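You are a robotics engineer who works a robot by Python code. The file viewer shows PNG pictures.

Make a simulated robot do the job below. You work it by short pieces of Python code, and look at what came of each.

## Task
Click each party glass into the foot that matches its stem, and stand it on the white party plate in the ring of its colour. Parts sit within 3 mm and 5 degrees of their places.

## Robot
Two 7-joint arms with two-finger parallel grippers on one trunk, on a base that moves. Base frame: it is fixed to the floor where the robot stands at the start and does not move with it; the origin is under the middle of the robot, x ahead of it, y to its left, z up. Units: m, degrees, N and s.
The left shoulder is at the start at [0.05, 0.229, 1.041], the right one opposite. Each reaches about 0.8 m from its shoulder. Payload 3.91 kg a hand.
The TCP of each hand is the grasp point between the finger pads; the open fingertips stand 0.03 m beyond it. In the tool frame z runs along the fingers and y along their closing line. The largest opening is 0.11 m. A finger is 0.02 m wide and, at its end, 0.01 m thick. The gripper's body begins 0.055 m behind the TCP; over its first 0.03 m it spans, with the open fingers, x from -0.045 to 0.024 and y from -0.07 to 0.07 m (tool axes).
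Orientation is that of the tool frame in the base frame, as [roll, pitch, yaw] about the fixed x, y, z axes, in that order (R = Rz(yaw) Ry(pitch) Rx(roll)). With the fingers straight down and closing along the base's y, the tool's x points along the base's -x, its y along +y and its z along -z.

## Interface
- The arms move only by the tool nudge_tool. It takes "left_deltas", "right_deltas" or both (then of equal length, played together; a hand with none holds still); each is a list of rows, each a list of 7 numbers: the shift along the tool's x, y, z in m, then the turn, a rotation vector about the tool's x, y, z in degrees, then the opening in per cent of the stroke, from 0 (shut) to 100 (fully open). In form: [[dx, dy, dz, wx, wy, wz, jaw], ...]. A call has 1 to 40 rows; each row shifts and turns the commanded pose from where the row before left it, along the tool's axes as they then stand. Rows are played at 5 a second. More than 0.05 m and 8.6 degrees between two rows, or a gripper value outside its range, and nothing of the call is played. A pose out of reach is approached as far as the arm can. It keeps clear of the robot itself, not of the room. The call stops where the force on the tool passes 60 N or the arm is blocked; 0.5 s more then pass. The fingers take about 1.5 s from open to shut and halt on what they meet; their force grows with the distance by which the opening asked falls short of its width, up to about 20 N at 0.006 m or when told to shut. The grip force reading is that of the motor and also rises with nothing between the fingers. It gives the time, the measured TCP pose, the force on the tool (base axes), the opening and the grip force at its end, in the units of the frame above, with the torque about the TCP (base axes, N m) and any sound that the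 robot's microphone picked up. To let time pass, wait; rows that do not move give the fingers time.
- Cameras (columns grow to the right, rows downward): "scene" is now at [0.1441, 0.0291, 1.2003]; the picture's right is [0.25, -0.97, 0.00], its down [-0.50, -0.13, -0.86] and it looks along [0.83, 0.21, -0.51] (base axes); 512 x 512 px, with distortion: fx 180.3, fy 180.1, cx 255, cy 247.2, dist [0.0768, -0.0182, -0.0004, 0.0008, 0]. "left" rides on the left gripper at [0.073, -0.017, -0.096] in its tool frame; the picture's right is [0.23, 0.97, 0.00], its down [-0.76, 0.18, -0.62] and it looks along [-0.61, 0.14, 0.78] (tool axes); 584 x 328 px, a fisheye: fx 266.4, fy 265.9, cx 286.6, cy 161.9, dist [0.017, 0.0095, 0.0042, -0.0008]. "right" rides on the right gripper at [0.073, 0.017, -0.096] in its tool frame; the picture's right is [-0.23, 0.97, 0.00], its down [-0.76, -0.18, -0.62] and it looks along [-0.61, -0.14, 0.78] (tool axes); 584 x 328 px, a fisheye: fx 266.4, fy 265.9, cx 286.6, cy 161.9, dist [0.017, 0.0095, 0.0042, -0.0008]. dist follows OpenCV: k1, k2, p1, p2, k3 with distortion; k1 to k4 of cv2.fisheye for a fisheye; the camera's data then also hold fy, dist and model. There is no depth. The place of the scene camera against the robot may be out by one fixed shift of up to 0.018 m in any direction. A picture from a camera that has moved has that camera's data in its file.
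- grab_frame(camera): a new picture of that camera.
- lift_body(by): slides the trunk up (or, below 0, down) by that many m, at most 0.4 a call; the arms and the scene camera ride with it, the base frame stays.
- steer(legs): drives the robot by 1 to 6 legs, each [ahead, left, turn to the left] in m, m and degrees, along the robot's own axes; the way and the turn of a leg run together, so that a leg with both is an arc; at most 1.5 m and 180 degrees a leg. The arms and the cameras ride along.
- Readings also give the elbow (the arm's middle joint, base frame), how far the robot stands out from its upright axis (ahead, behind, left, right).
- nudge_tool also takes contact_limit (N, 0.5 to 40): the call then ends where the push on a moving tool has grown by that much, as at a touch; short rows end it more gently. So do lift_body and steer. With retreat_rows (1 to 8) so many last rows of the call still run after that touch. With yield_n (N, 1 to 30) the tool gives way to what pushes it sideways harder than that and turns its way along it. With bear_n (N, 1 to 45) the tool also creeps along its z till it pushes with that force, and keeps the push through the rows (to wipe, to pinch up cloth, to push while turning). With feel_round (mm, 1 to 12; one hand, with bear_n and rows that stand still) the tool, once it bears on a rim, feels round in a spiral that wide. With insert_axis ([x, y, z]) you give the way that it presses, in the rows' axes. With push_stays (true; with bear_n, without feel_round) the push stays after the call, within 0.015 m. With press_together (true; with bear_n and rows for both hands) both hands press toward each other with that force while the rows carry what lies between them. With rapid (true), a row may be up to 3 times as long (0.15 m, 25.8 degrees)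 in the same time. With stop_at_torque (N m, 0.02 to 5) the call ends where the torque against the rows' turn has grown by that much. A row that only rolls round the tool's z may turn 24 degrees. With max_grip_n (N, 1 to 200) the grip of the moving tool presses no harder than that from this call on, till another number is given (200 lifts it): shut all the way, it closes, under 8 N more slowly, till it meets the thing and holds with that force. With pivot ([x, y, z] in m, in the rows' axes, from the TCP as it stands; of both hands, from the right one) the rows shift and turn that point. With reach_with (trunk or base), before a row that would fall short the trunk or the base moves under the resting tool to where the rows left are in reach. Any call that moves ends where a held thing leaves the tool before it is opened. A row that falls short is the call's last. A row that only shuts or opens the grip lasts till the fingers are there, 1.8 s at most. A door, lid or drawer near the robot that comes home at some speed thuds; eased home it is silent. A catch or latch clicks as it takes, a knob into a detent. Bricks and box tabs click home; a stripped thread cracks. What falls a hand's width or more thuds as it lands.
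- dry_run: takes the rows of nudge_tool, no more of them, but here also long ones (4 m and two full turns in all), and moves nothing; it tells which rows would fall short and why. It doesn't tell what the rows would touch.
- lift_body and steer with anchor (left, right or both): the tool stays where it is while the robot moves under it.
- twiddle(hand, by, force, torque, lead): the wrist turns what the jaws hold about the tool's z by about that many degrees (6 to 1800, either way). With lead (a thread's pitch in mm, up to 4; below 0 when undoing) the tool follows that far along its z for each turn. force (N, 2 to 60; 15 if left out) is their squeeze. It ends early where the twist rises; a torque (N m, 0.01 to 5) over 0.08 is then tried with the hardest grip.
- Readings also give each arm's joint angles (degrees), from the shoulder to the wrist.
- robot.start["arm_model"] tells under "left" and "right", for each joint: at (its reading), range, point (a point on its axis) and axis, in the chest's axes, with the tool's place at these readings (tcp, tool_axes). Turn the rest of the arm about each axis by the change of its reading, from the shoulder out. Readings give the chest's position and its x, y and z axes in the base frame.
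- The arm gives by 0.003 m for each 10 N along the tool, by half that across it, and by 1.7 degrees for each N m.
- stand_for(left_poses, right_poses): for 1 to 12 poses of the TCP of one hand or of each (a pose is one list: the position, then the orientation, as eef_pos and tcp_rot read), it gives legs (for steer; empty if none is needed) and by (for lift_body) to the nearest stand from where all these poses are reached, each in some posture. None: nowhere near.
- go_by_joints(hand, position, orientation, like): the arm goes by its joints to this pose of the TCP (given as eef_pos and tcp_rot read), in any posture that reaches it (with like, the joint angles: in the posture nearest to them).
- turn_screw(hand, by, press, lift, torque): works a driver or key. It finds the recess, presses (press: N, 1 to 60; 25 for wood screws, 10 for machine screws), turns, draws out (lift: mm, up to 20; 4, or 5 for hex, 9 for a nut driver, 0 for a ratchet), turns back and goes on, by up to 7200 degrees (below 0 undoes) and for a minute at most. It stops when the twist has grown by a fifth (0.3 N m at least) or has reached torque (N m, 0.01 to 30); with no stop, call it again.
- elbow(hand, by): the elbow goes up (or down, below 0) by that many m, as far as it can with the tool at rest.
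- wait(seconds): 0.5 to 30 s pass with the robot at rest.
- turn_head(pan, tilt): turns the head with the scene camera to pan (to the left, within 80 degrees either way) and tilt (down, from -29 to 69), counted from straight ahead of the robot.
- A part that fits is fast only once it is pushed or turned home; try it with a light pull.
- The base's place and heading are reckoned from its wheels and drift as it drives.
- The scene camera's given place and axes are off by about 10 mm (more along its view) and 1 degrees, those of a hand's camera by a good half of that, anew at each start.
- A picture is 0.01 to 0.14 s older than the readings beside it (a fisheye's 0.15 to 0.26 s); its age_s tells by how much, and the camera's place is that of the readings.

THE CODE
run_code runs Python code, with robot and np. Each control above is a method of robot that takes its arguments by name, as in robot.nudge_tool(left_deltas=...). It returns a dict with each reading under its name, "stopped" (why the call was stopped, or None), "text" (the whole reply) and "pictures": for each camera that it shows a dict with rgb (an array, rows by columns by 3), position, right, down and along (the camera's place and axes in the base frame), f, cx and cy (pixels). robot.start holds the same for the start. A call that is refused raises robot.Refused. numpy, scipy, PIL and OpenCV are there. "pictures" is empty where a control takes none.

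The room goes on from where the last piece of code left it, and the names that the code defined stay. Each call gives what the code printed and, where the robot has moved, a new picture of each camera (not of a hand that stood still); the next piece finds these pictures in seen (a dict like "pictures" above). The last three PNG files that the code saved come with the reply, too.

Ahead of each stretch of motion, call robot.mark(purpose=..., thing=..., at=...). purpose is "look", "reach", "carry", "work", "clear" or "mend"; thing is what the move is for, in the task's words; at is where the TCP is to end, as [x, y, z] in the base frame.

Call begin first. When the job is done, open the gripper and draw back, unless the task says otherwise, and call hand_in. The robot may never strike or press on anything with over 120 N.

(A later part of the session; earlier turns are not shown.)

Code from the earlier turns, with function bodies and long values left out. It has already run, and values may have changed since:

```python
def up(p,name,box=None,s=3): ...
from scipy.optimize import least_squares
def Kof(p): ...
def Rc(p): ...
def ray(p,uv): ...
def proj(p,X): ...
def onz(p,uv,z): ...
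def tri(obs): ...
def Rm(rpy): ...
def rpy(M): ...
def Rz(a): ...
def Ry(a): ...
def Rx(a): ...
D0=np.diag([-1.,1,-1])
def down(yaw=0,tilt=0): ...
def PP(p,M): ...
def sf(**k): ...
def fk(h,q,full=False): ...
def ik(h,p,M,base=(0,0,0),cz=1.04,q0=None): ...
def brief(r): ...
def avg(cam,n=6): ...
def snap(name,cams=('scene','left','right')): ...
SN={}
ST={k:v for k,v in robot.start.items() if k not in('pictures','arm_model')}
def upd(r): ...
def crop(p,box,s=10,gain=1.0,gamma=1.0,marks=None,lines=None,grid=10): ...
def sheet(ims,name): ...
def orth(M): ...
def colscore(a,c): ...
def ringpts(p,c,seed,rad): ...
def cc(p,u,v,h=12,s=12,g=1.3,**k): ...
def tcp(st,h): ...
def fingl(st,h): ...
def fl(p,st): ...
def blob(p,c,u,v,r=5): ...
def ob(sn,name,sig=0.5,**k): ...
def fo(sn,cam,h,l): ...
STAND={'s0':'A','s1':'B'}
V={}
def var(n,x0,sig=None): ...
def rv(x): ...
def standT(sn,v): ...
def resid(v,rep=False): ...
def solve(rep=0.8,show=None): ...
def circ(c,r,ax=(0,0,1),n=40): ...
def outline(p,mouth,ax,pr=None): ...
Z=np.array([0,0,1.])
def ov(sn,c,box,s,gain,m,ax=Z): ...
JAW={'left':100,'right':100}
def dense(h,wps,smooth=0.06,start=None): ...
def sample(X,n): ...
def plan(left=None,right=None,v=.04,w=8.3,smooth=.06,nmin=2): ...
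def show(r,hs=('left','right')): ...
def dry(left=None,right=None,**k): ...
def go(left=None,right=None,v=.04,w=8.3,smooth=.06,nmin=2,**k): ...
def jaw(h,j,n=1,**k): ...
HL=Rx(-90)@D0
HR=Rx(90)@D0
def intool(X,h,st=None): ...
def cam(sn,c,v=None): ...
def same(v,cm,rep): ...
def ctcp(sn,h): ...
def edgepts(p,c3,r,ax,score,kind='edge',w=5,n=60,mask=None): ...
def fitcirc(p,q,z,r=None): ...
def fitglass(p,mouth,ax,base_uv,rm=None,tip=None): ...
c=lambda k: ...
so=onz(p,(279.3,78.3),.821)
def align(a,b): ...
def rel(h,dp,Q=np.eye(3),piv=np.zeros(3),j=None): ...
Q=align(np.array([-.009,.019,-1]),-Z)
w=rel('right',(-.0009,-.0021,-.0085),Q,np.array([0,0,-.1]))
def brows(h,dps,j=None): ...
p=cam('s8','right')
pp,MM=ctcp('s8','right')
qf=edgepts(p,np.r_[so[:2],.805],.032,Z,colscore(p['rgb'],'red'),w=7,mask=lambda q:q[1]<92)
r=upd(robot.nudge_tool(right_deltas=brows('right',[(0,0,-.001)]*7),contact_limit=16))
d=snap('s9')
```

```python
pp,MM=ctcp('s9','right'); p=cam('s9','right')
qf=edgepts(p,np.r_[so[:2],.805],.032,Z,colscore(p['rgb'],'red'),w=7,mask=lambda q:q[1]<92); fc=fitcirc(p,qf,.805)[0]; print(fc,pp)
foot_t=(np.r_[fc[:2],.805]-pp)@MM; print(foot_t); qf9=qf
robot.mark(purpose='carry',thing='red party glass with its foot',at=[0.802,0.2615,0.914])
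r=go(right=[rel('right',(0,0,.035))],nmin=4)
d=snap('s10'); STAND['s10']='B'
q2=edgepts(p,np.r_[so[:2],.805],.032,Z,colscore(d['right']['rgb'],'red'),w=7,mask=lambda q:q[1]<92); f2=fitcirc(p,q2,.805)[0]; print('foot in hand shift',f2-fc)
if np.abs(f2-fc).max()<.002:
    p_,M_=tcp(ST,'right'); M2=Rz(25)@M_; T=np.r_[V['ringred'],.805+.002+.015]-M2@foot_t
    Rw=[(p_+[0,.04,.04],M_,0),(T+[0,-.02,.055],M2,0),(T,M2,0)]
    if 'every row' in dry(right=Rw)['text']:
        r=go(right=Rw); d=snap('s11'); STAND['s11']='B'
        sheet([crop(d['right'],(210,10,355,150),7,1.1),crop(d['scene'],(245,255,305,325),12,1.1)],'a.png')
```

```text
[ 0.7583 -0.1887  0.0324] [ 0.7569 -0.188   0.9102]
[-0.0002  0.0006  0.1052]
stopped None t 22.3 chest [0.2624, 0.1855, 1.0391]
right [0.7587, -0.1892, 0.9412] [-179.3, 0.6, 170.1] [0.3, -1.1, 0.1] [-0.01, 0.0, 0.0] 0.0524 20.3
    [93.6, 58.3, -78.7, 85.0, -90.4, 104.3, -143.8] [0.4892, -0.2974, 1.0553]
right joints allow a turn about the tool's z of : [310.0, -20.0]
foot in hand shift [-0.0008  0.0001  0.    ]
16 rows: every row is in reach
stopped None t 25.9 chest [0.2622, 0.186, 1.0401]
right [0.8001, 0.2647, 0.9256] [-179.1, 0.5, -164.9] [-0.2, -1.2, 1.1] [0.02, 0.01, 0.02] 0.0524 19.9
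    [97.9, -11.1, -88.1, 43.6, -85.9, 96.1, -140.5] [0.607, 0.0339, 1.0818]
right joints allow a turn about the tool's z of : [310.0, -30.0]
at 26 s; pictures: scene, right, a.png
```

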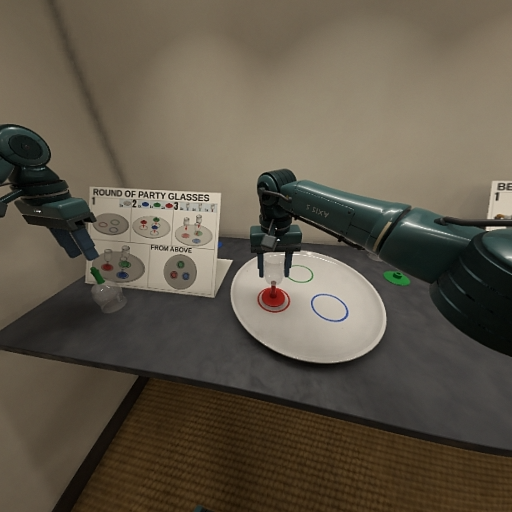

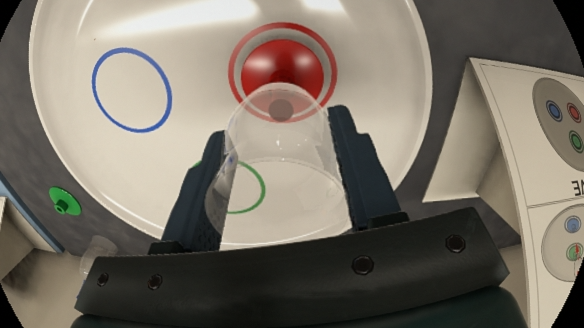

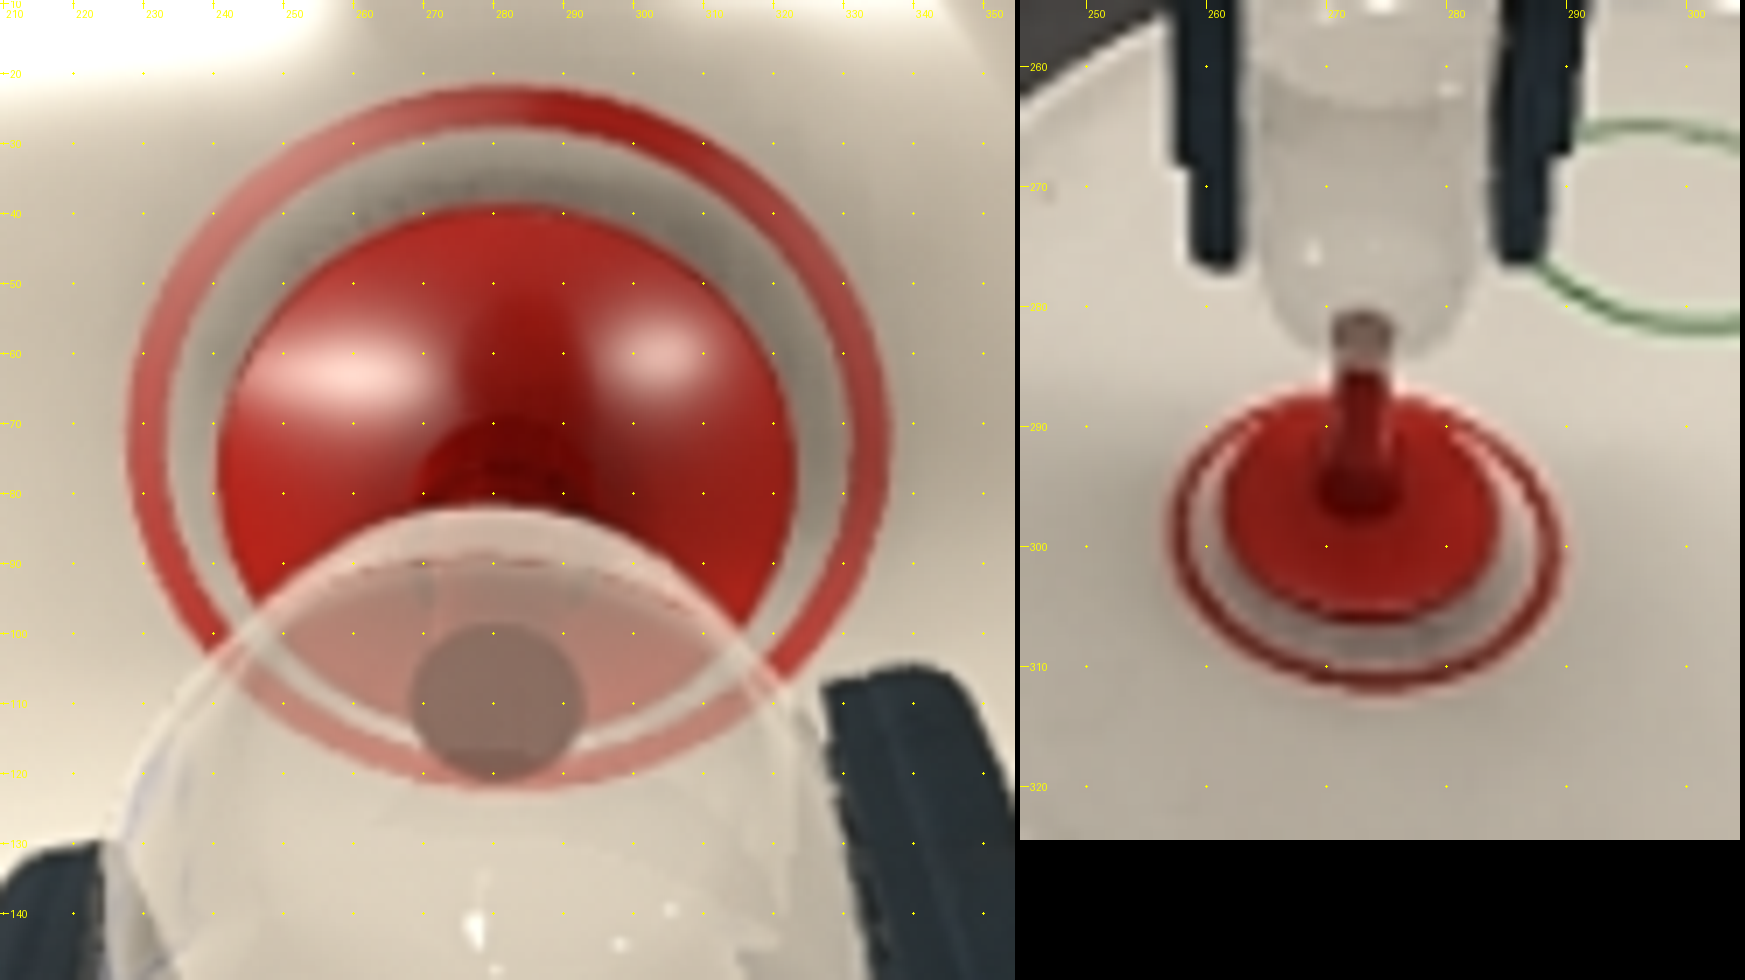

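```python
def fit3(p,q,r,z0):
    def f(a): return np.linalg.norm(onz(p,q,a[2])[:,:2]-a[:2],axis=1)-r
    s=least_squares(f,np.r_[onz(p,q,z0)[:,:2].mean(0),z0],loss='soft_l1',f_scale=.0002,x_scale=.001); return s.x,round(np.median(np.abs(s.fun))*1000,2)
def ringfoot(sn,c,col,ring0,foot0,mask=None,w=4):
    p=cam(sn,c); a=np.asarray(p['rgb'],float); sc=colscore(a,col)/(a.mean(2)+20)
    rc=np.array(ring0);fc=np.array(foot0)
    for i in range(2):
        qr=edgepts(p,rc,.0434,Z,sc,'ridge',w+1,mask=mask); 
        qo=edgepts(p,fit3(p,qr,.0434,rc[2])[0],.0458,Z,sc,'edge',3,mask=mask); qi=edgepts(p,fit3(p,qr,.0434,rc[2])[0],.041,Z,-sc,'edge',3,mask=mask)
        def f(x): return np.r_[np.linalg.norm(onz(p,qo,x[2])[:,:2]-x[:2],axis=1)-.0434-x[3],np.linalg.norm(onz(p,qi,x[2])[:,:2]-x[:2],axis=1)-.0434+x[3]]
        s=least_squares(f,np.r_[rc,.0024],loss='soft_l1',f_scale=.0002,x_scale=.001); rc=s.x[:3]
        qf=edgepts(p,fc,.0324,Z,sc,'edge',w,mask=mask); fc,e2=fit3(p,qf,.0324,fc[2])
    print('ring',rc,s.x[3].round(4),round(np.median(np.abs(s.fun))*1000,2),'foot',fc,e2,'ring-foot mm',(rc-fc)*1000)
    return rc,fc,np.vstack([qo,qi,qf])
pp,MM=ctcp('s11','right'); f0=pp+MM@foot_t; print(f0)
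rc,fc,q=ringfoot('s11','right','red',np.r_[f0[:2],.806],f0,mask=lambda q:q[1]<97)
sheet([crop(d['right'],(210,10,355,150),7,1.1,marks=q)],'a.png')
```

```text
[0.7993 0.2629 0.8184]
ring [0.8018 0.2623 0.8031] 0.0022 0.11 foot [0.7992 0.2625 0.8165] 0.1 ring-foot mm [  2.5503  -0.1472 -13.4692]
at 26 s; pictures: a.png
```

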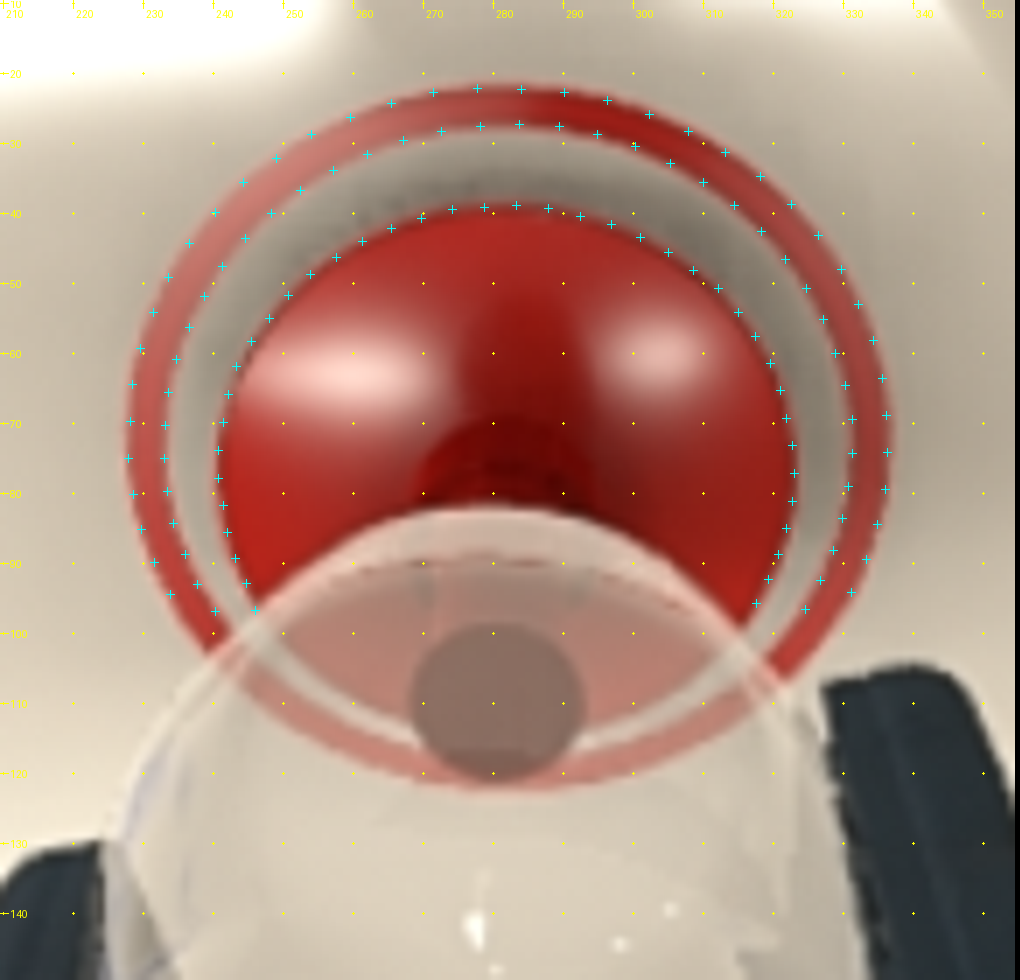

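```python
r=upd(robot.nudge_tool(right_deltas=brows('right',[(.0014,-.0001,-.004),(.001,0,-.003),(0,0,-.002)]))); show(r,['right'])
d=snap('s12'); STAND['s12']='B'
pp,MM=ctcp('s12','right'); f0=pp+MM@foot_t; print(f0)
rc,fc,q=ringfoot('s12','right','red',np.r_[f0[:2],.805],f0,mask=lambda q:q[1]<100)
e=rc-fc
if np.abs(e[:2]).max()<.003:
    r=upd(robot.nudge_tool(right_deltas=brows('right',[(e[0],e[1],-.0005)]+[(0,0,-.001)]*6),contact_limit=2)); show(r,['right'])
    d=snap('s13'); STAND['s13']='B'
    pp,MM=ctcp('s13','right'); f0=pp+MM@foot_t; print(f0)
    rc,fc,q=ringfoot('s13','right','red',np.r_[f0[:2],.805],f0,mask=lambda q:q[1]<100)
sheet([crop(d['right'],(210,10,355,150),7,1.1,marks=q),crop(d['scene'],(245,255,305,325),12,1.1)],'a.png')
```

```text
stopped None t 26.9 chest [0.2619, 0.1859, 1.0402]
right [0.8015, 0.2628, 0.9181] [-179.3, 0.4, -164.9] [0.6, -0.3, 4.5] [-0.02, 0.01, -0.02] 0.0524 19.8
    [97.1, -11.0, -88.4, 43.5, -86.2, 95.3, -140.8] [0.6107, 0.0328, 1.078]
right joints allow a turn about the tool's z of : [310.0, -30.0]
[0.8021 0.2623 0.811 ]
ring [0.8025 0.2613 0.8056] 0.0022 0.08 foot [0.802  0.2619 0.8092] 0.04 ring-foot mm [ 0.5075 -0.5845 -3.5444]
stopped stopped in row 4 (right hand): the force on the tool changed by as much as was asked; the commanded pose now lies on the row's line, as far along as the tool got t 28.2 chest [0.2621, 0.186, 1.04]
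right [0.802, 0.2611, 0.9173] [-179.5, 0.5, -165.0] [0.1, 0.3, 0.4] [0.04, 0.03, -0.04] 0.0524 19.9
    [97.1, -10.5, -88.3, 44.2, -86.1, 95.2, -140.6] [0.6094, 0.0297, 1.0794]
right joints allow a turn about the tool's z of : [310.0, -30.0]
stopped in row 4 (right hand) : the force on the tool changed by as much as was asked; the commanded pose now lies on the row's line, as far along as the tool got
[0.8016 0.2625 0.8115]
ring [0.8021 0.262  0.8063] 0.0022 0.08 foot [0.8015 0.2621 0.8097] 0.13 ring-foot mm [ 0.5242 -0.1512 -3.4444]
at 28 s; pictures: scene, right, a.png
```

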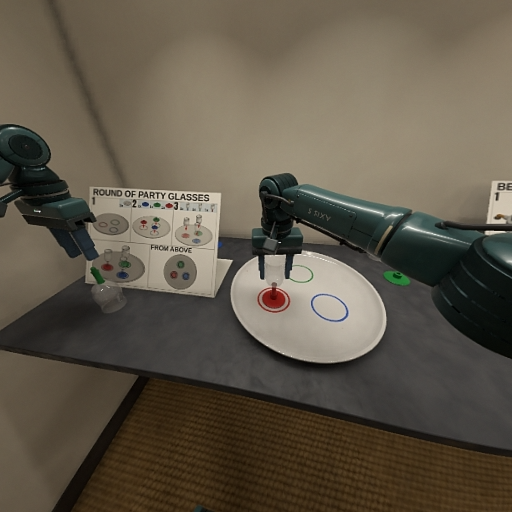

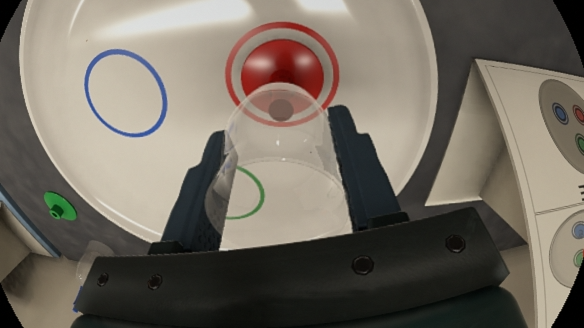

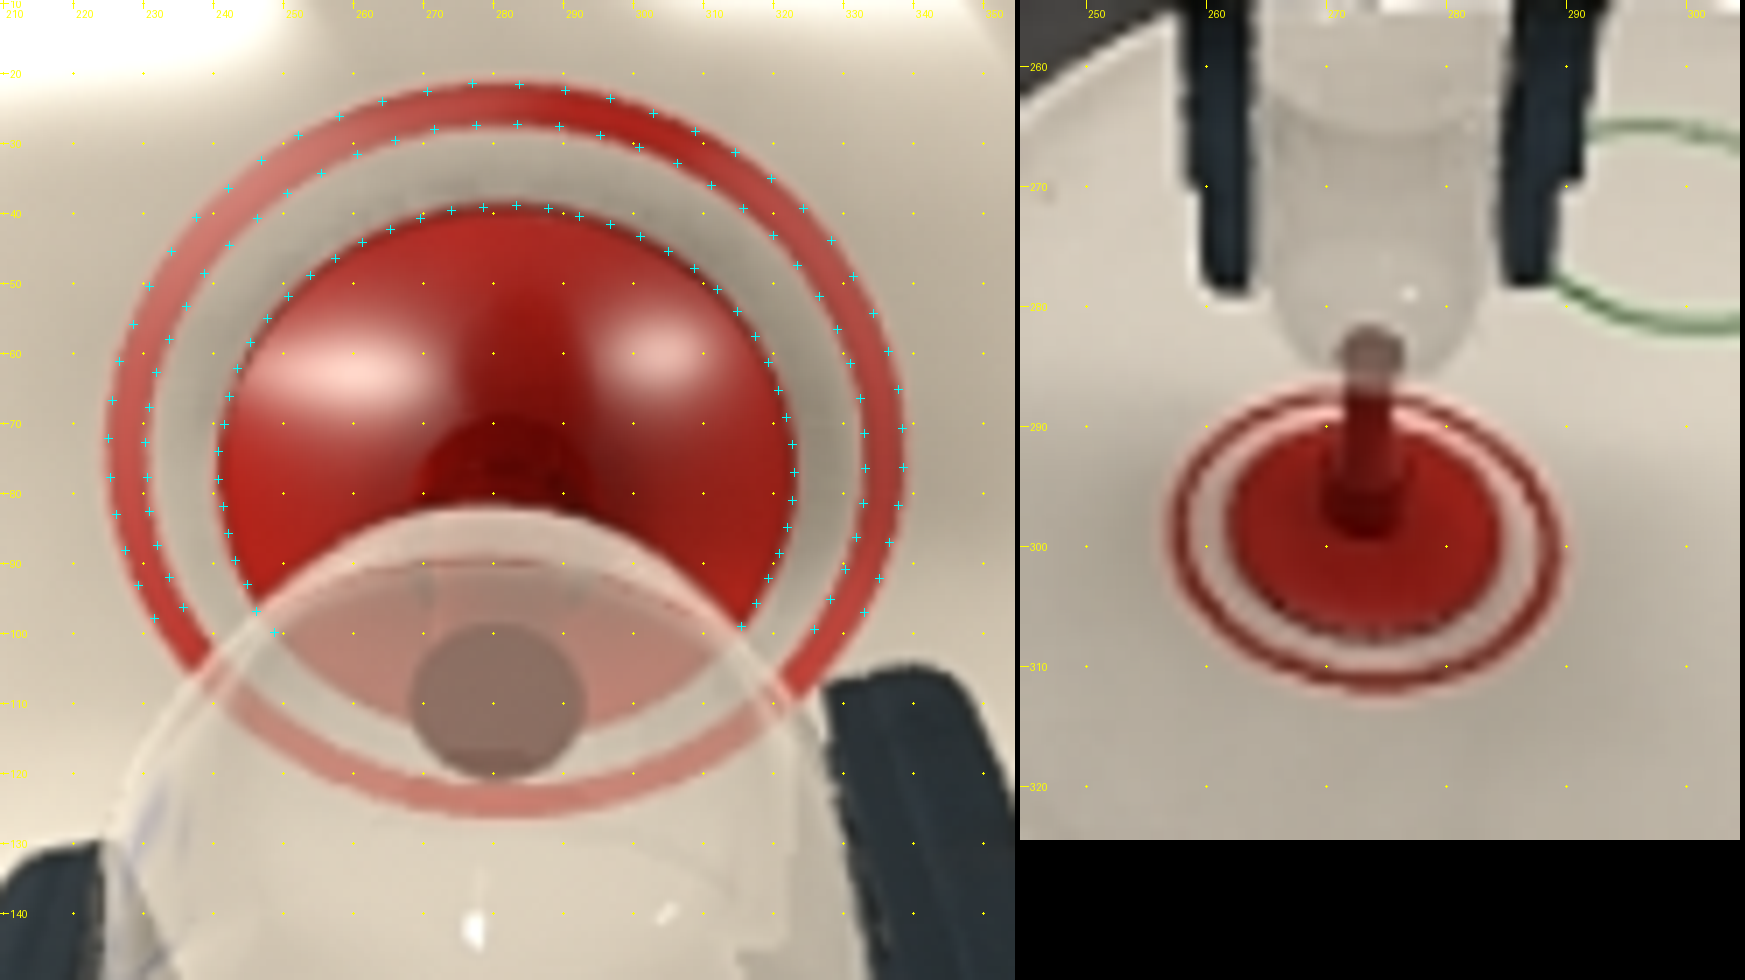

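```python
robot.mark(purpose='clear',thing='red party glass',at=[0.80,0.26,1.02])
jaw('right',80)
d=snap('s14'); STAND['s14']='B'
rc,fc,q=ringfoot('s14','right','red',rc,fc,mask=lambda q:q[1]<100)
g2=np.r_[V['p_gpin'][:2],0.8028]
sheet([ov('s14','left',(245,15,335,120),9,1.5,g2),crop(d['right'],(210,10,355,150),5,1.1,marks=q)],'a.png')
print(ctcp('s14','left')[0],ST['left_eef_pos'],ST['left_tcp_rot'])
```

```text
stopped None t 28.9 chest [0.2622, 0.186, 1.0401]
right [0.8021, 0.2612, 0.9173] [-179.1, 0.5, -164.9] [0.4, -0.2, 0.4] [0.0, 0.01, 0.01] 0.0876 0.0
    [97.2, -10.8, -88.5, 43.8, -86.3, 95.4, -140.6] [0.6109, 0.0324, 1.0766]
left_mean force : [-0.31, -0.04, -0.11]
right_mean force : [-0.27, 0.12, 0.61]
right joints allow a turn about the tool's z of : [310.0, -30.0]
ring [0.8027 0.2603 0.8067] 0.0022 0.1 foot [0.8022 0.2598 0.8098] 0.11 ring-foot mm [ 0.4965  0.4134 -3.0513]
[0.6822 0.6856 0.9909] [0.6806, 0.684, 0.9917] [179.9, -0.2, -179.7]
at 29 s; pictures: scene, right, a.png
```

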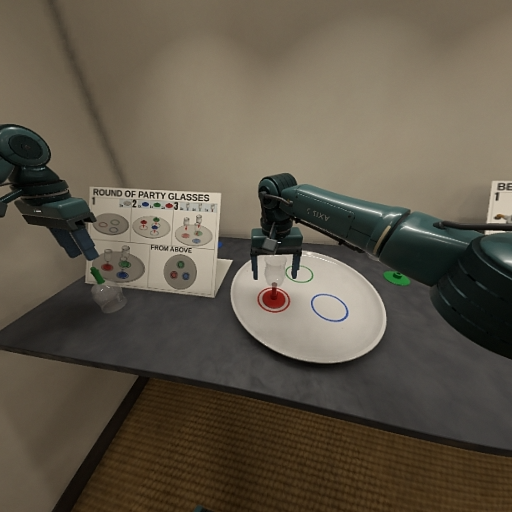

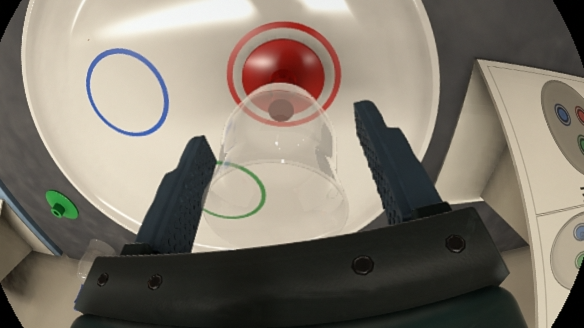

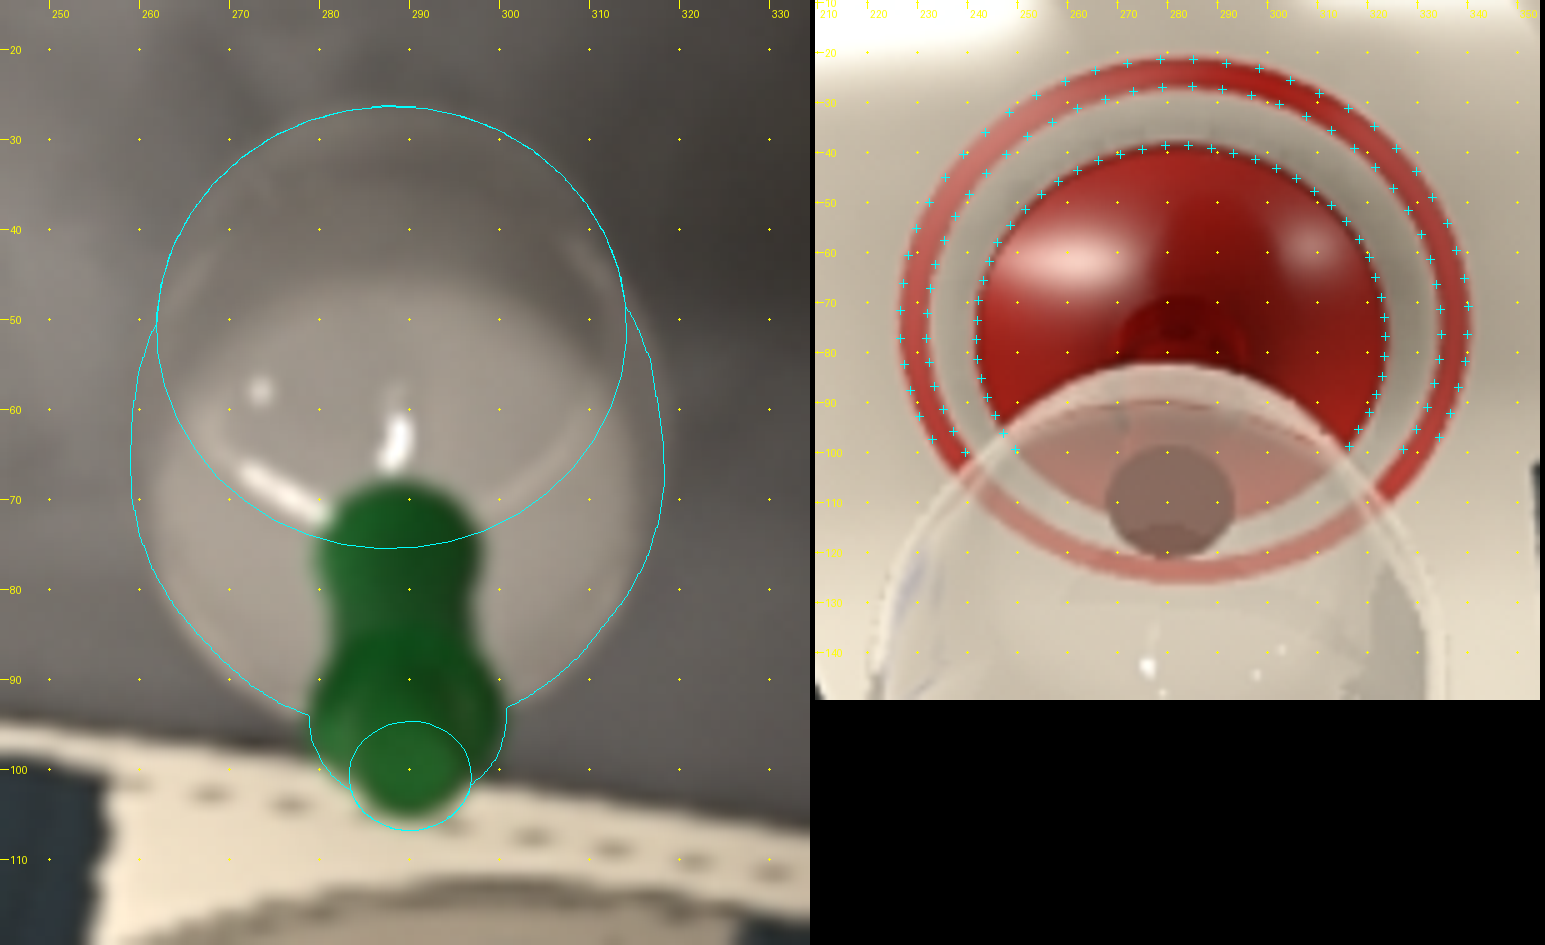

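```python
pl,Ml=tcp(ST,'left'); pr_,Mr_=tcp(ST,'right')
gp=pl+(np.array([0.6840,0.6874,0.917])-ctcp('s14','left')[0])
Lw=[(gp+[0,0,.04],D0,35),(gp,D0,35)]
Rw=[(pr_+[0,0,.10],Mr_,80),((0.66,0.05,1.07),HR,80)]
if 'every row' in dry(Lw,Rw,smooth=.03)['text']:
    robot.mark(purpose='reach',thing='green party glass',at=[float(x) for x in gp])
    r=go(Lw,Rw,smooth=.03)
    d=snap('s15'); STAND['s15']='B'
    sheet([ov('s15','left',(200,20,380,220),5,1.4,g2),crop(d['scene'],(245,240,305,325),10,1.1)],'a.png')
    print(ctcp('s15','left')[0])
```

```text
16 rows: every row is in reach
stopped None t 32.5 chest [0.2622, 0.1859, 1.04]
left [0.6843, 0.6878, 0.9182] [179.9, -0.2, -179.7] [0.3, -0.9, -0.3] [0.02, 0.02, -0.01] 0.0382 0.2
    [89.9, 79.4, -77.8, 88.6, 89.5, -102.3, 9.9] [0.3943, 0.718, 1.0434]
right [0.6594, 0.0499, 1.0689] [89.8, 0.1, -179.8] [-0.6, -1.0, 0.4] [0.02, 0.01, -0.03] 0.0876 0.1
    [47.7, 59.7, -31.8, 114.8, -31.9, 53.3, -147.4] [0.44, -0.3054, 0.943]
left joints allow a turn about the tool's z of : [180.0, -160.0]
right joints allow a turn about the tool's z of : [360.0, -50.0]
[0.6853 0.6873 0.9176]
at 33 s; pictures: scene, right, left, a.png
```

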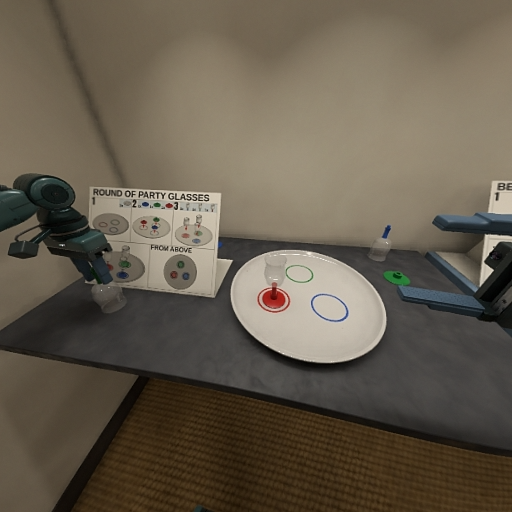

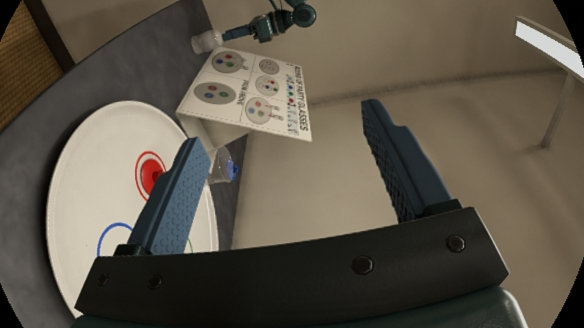

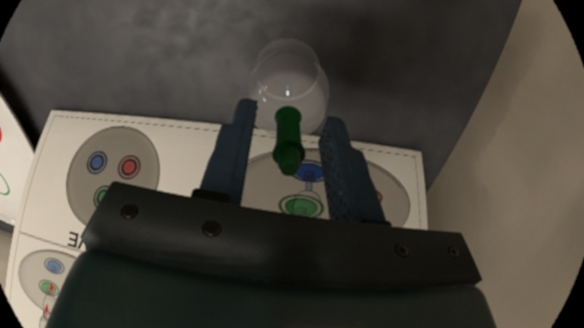

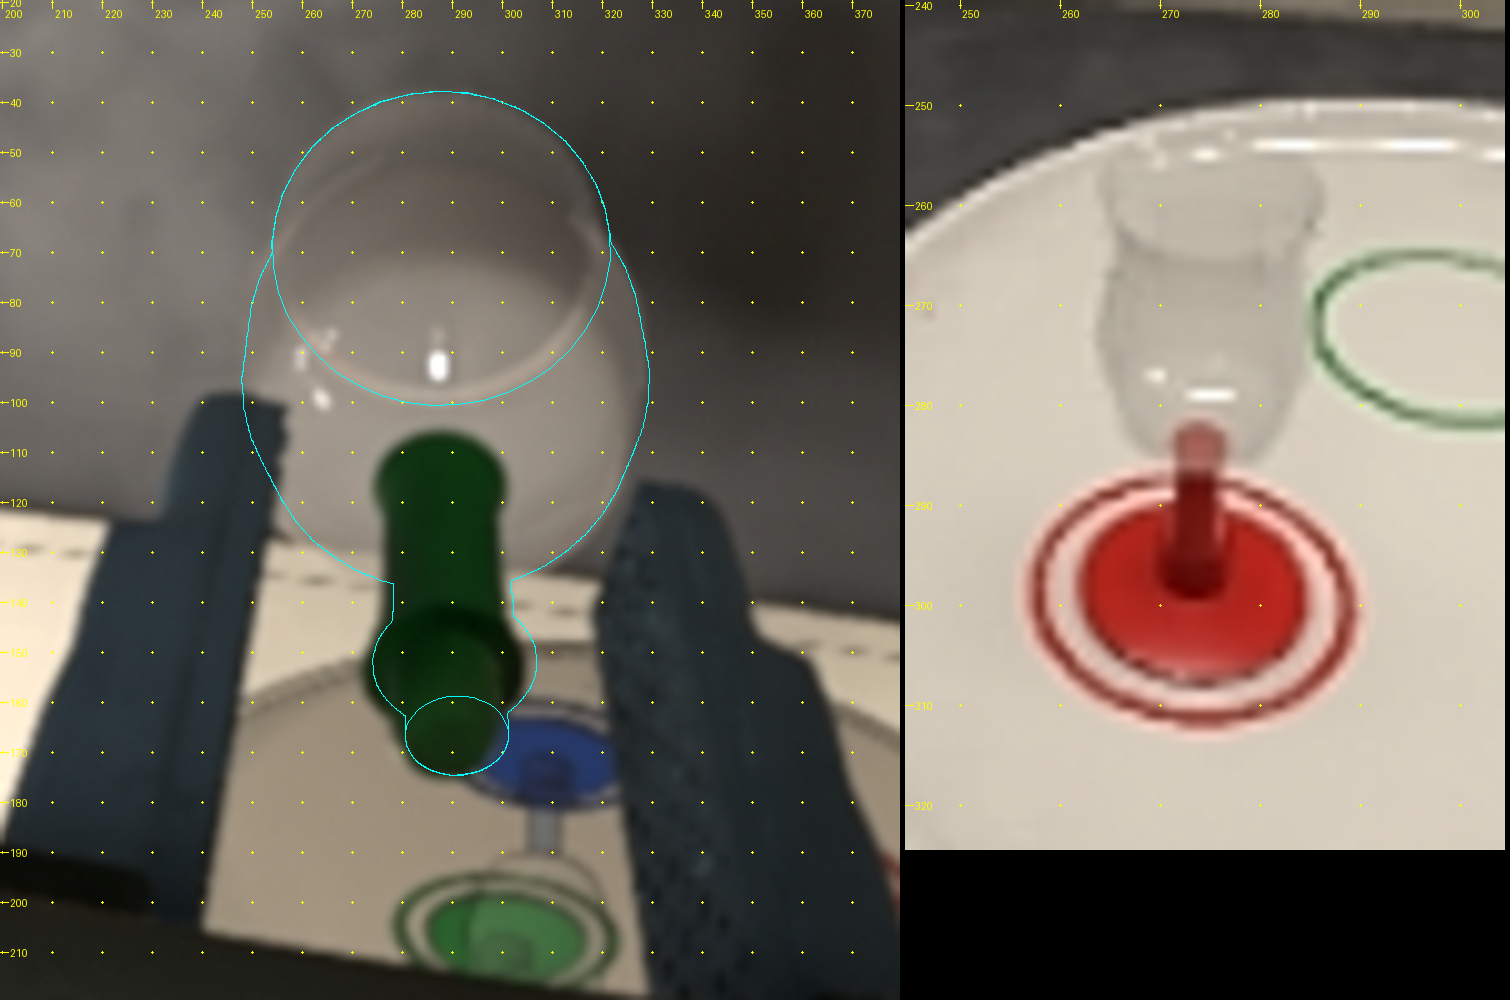

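```python
r=upd(robot.nudge_tool(left_deltas=[[0.0003,-0.0008,0.0005,0,0,0,24],[0,0,0,0,0,0,0]],max_grip_n=18)); JAW['left']=0; show(r,['left'])
d=snap('s16',('left',)); STAND['s16']='B'
pl,Ml=tcp(ST,'left'); pr_,Mr_=tcp(ST,'right'); tgt=pr_+[0.001,0.097,0]
Lw=[(pl+[0,0,.06],D0,0),((0.67,0.58,1.05),Rx(-40)@D0,0),(tgt+[0,.12,0],HL,0),(tgt,HL,0)]
if .01<ST['left_gripper_width']<.017 and 'every row' in dry(Lw,smooth=.04,v=.047)['text']:
    robot.mark(purpose='carry',thing='green party glass',at=[float(x) for x in tgt])
    r=go(Lw,smooth=.04,v=.047)
    d=snap('s17'); STAND['s17']='B'
    p_,M_=ctcp('s17','left'); m=p_+M_[:,2]*.1145
    sheet([crop(SN['s16']['left'],(250,80,330,190),5,1.8),ov('s17','left',(200,10,380,200),5,1.2,m,-M_[:,2])],'a.png')
    sheet([ov('s17','scene',(330,200,512,330),6,1.2,m,-M_[:,2]),ov('s17','right',(190,50,360,260),4,1.2,m,-M_[:,2])],'b.png')
```

```text
stopped None t 33.8 chest [0.2621, 0.186, 1.04]
left [0.6836, 0.6861, 0.9169] [179.7, 0.0, -179.9] [-0.8, 0.1, -0.6] [-0.01, 0.03, 0.02] 0.0132 17.3
    [89.7, 79.6, -77.8, 89.1, 89.6, -102.1, 9.8] [0.3915, 0.7141, 1.0426]
left joints allow a turn about the tool's z of : [180.0, -160.0]
20 rows: every row is in reach
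stopped None t 38.2 chest [0.2621, 0.186, 1.0397]
left [0.657, 0.1482, 1.0734] [-89.9, 0.1, 179.9] [1.0, 0.0, 0.2] [0.01, 0.02, -0.01] 0.0132 17.0
    [75.5, 41.8, -66.5, 116.7, 133.7, -24.2, 45.1] [0.552, 0.6068, 0.9855]
left joints allow a turn about the tool's z of : [240.0, -150.0]
at 38 s; pictures: scene, left, a.png, b.png
```

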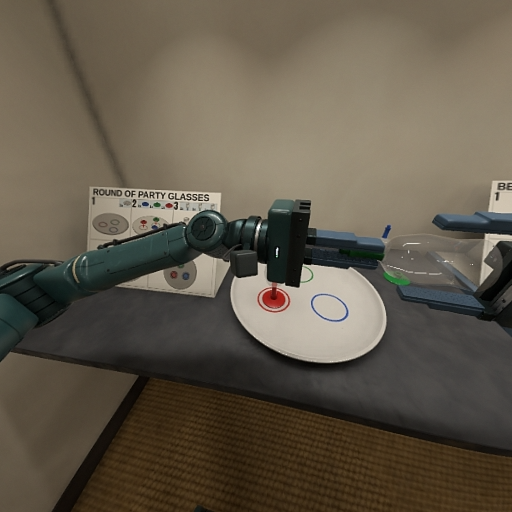

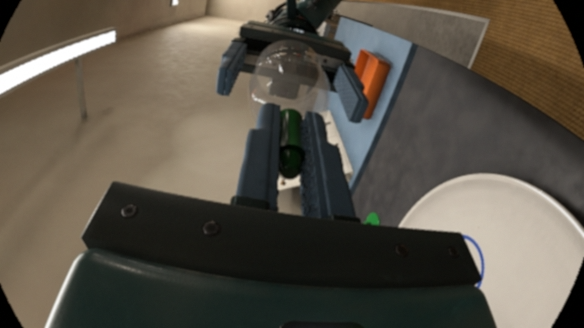

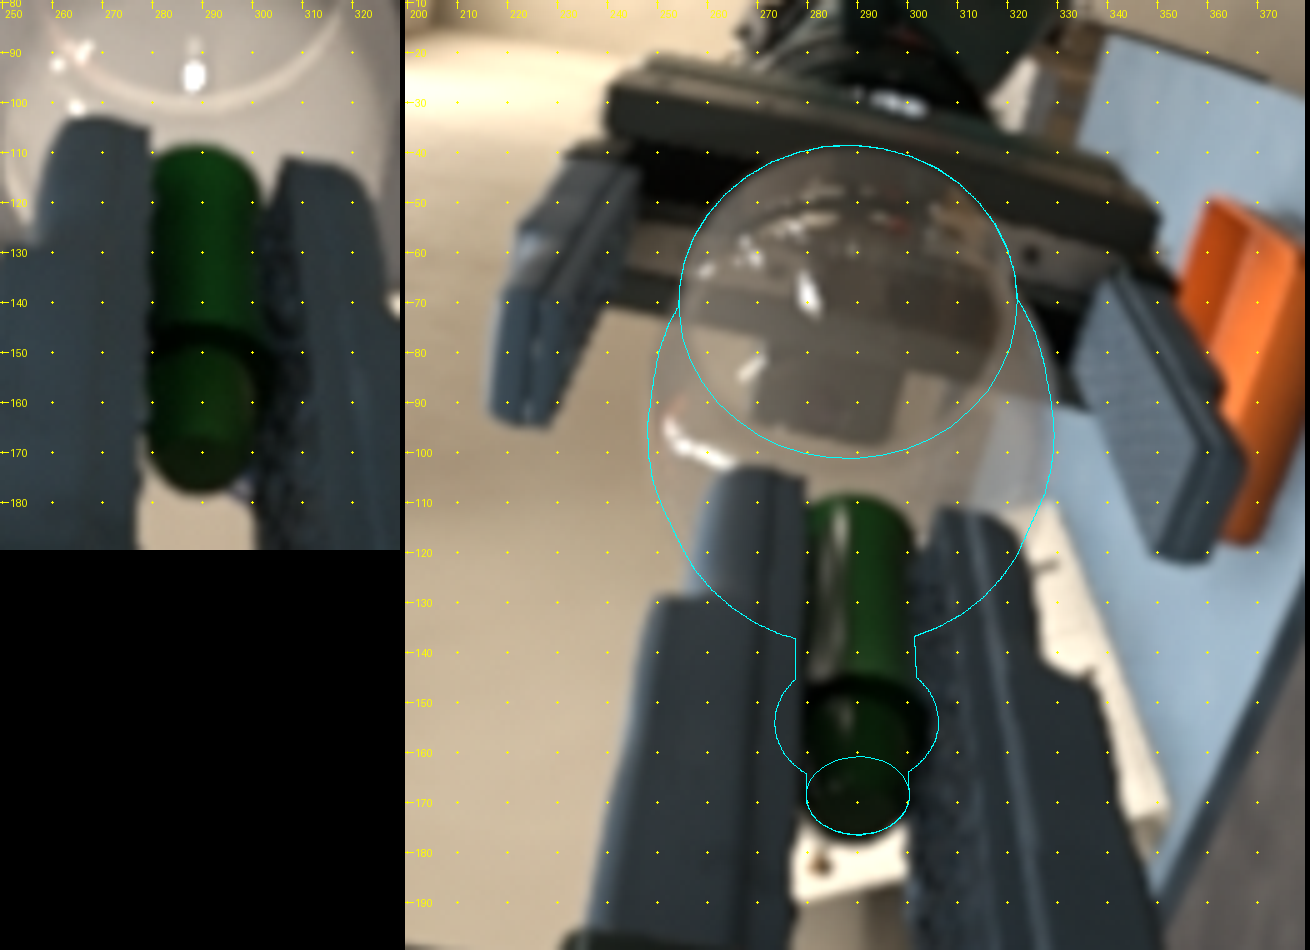

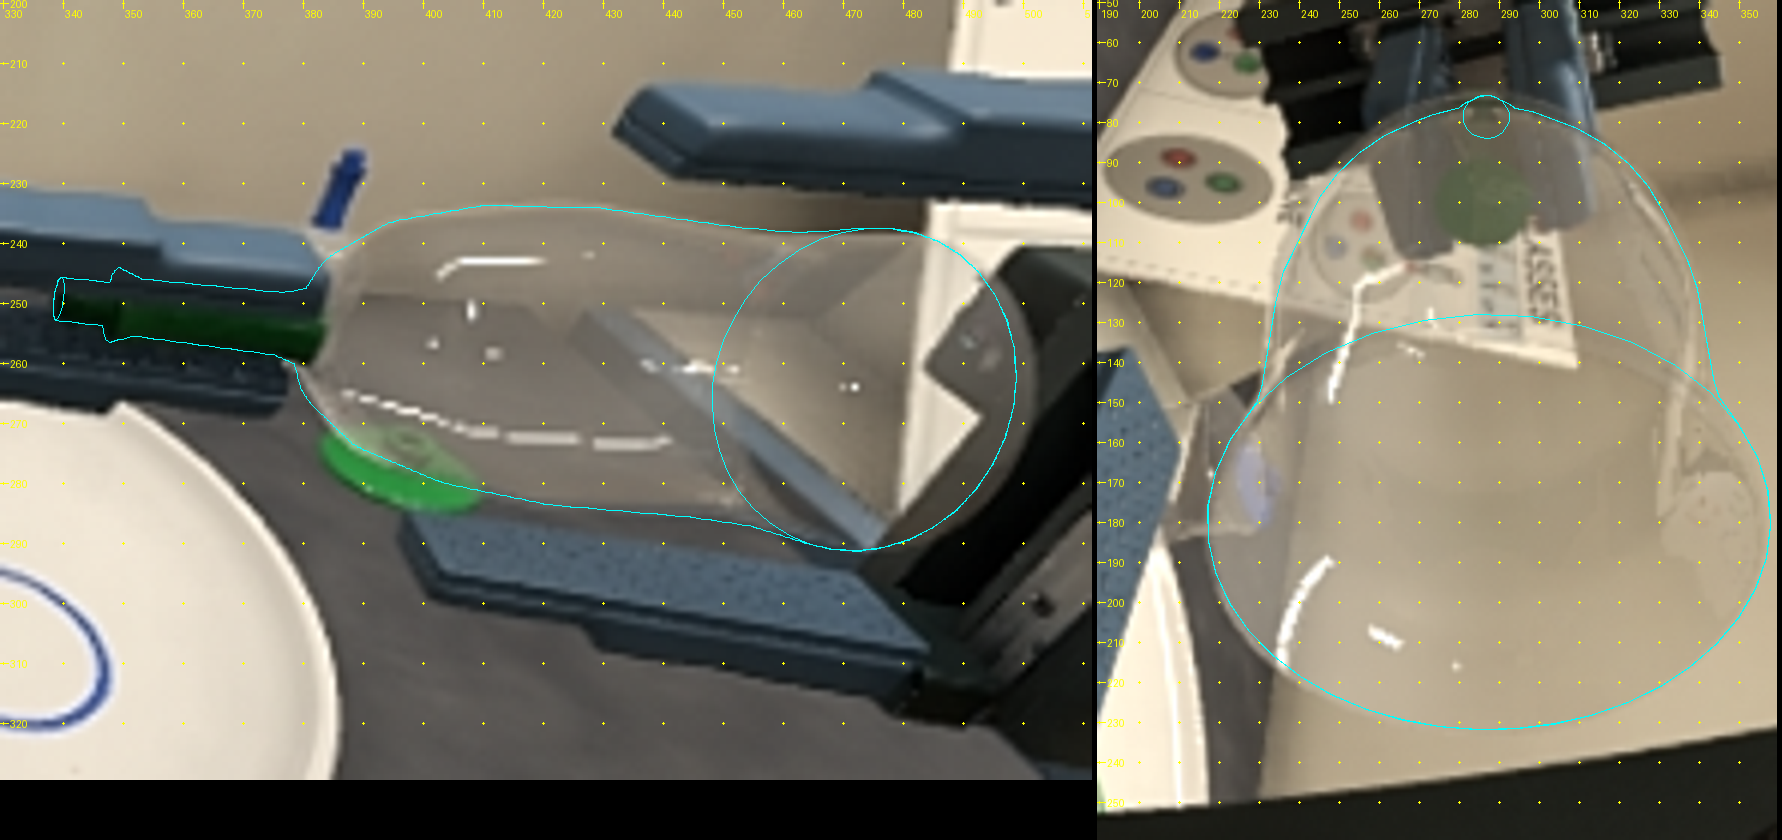

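```python
c=lambda k:cam('s17',k)
b_,e=tri([(c('left'),(289,118.5)),(c('right'),(285.5,99.8)),(c('scene'),(381,254.3))]); pp,MM=ctcp('s17','right'); bt=(b_-pp)@MM; print('base',e,bt)
dl=bt-[-.0005,0.0008,.055]; print(dl)
if np.abs(dl).max()<.012:
    robot.mark(purpose='reach',thing='green party glass',at=[float(x) for x in pp+MM@dl])
    r=upd(robot.nudge_tool(right_deltas=[[*map(float,dl),0,0,0,64],[0,0,0,0,0,0,0]],max_grip_n=20)); JAW['right']=0; show(r)
    if 0.048<ST['right_gripper_width']<0.06:
        robot.mark(purpose='clear',thing='green party glass',at=ST['left_eef_pos'])
        jaw('left',35)
    d=snap('s18'); STAND['s18']='B'
    p_,M_=ctcp('s18','right'); m=p_-M_[:,2]*.025
    sheet([ov('s18','left',(200,10,380,200),5,1.2,m,M_[:,2]),ov('s18','right',(170,30,410,260),4,1.2,m,M_[:,2])],'a.png')
    sheet([crop(d['right'],(255,60,305,125),12,1.6,grid=5),crop(d['left'],(260,95,320,190),9,1.8,grid=5),crop(d['scene'],(330,235,395,270),10,1.6,grid=5)],'b.png')
```

```text
base [array([ 0.6, -1.2]), array([1. , 0.8]), array([-0.7,  0.1])] [-0.0003  0.004   0.0656]
[0.0002 0.0032 0.0106]
stopped None t 39.6 chest [0.2622, 0.186, 1.0397]
left [0.6569, 0.1483, 1.0733] [-90.2, 0.1, 179.8] [0.0, 1.1, -0.5] [0.08, 0.01, 0.03] 0.0127 16.3
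    [75.7, 41.8, -66.7, 116.7, 133.7, -24.2, 45.2] [0.5544, 0.6062, 0.9889]
right [0.6587, 0.0609, 1.0732] [89.8, 0.1, -179.7] [-0.3, -0.2, 0.4] [0.02, 0.03, -0.02] 0.0518 19.7
    [49.5, 58.2, -33.1, 115.4, -33.6, 51.8, -145.4] [0.4527, -0.3019, 0.9444]
right joints allow a turn about the tool's z of : [360.0, -50.0]
stopped None t 40.4 chest [0.2622, 0.186, 1.0397]
left [0.6569, 0.1483, 1.073] [-89.6, 0.4, 179.9] [-0.3, 0.3, -0.4] [0.01, -0.01, 0.02] 0.0384 0.0
    [75.0, 41.7, -66.2, 116.8, 133.8, -24.0, 44.5] [0.5546, 0.6052, 0.9847]
left_mean force : [0.02, -0.3, -0.09]
right_mean force : [0.19, -0.02, 0.22]
left joints allow a turn about the tool's z of : [240.0, -150.0]
at 40 s; pictures: scene, right, left, a.png, b.png
```

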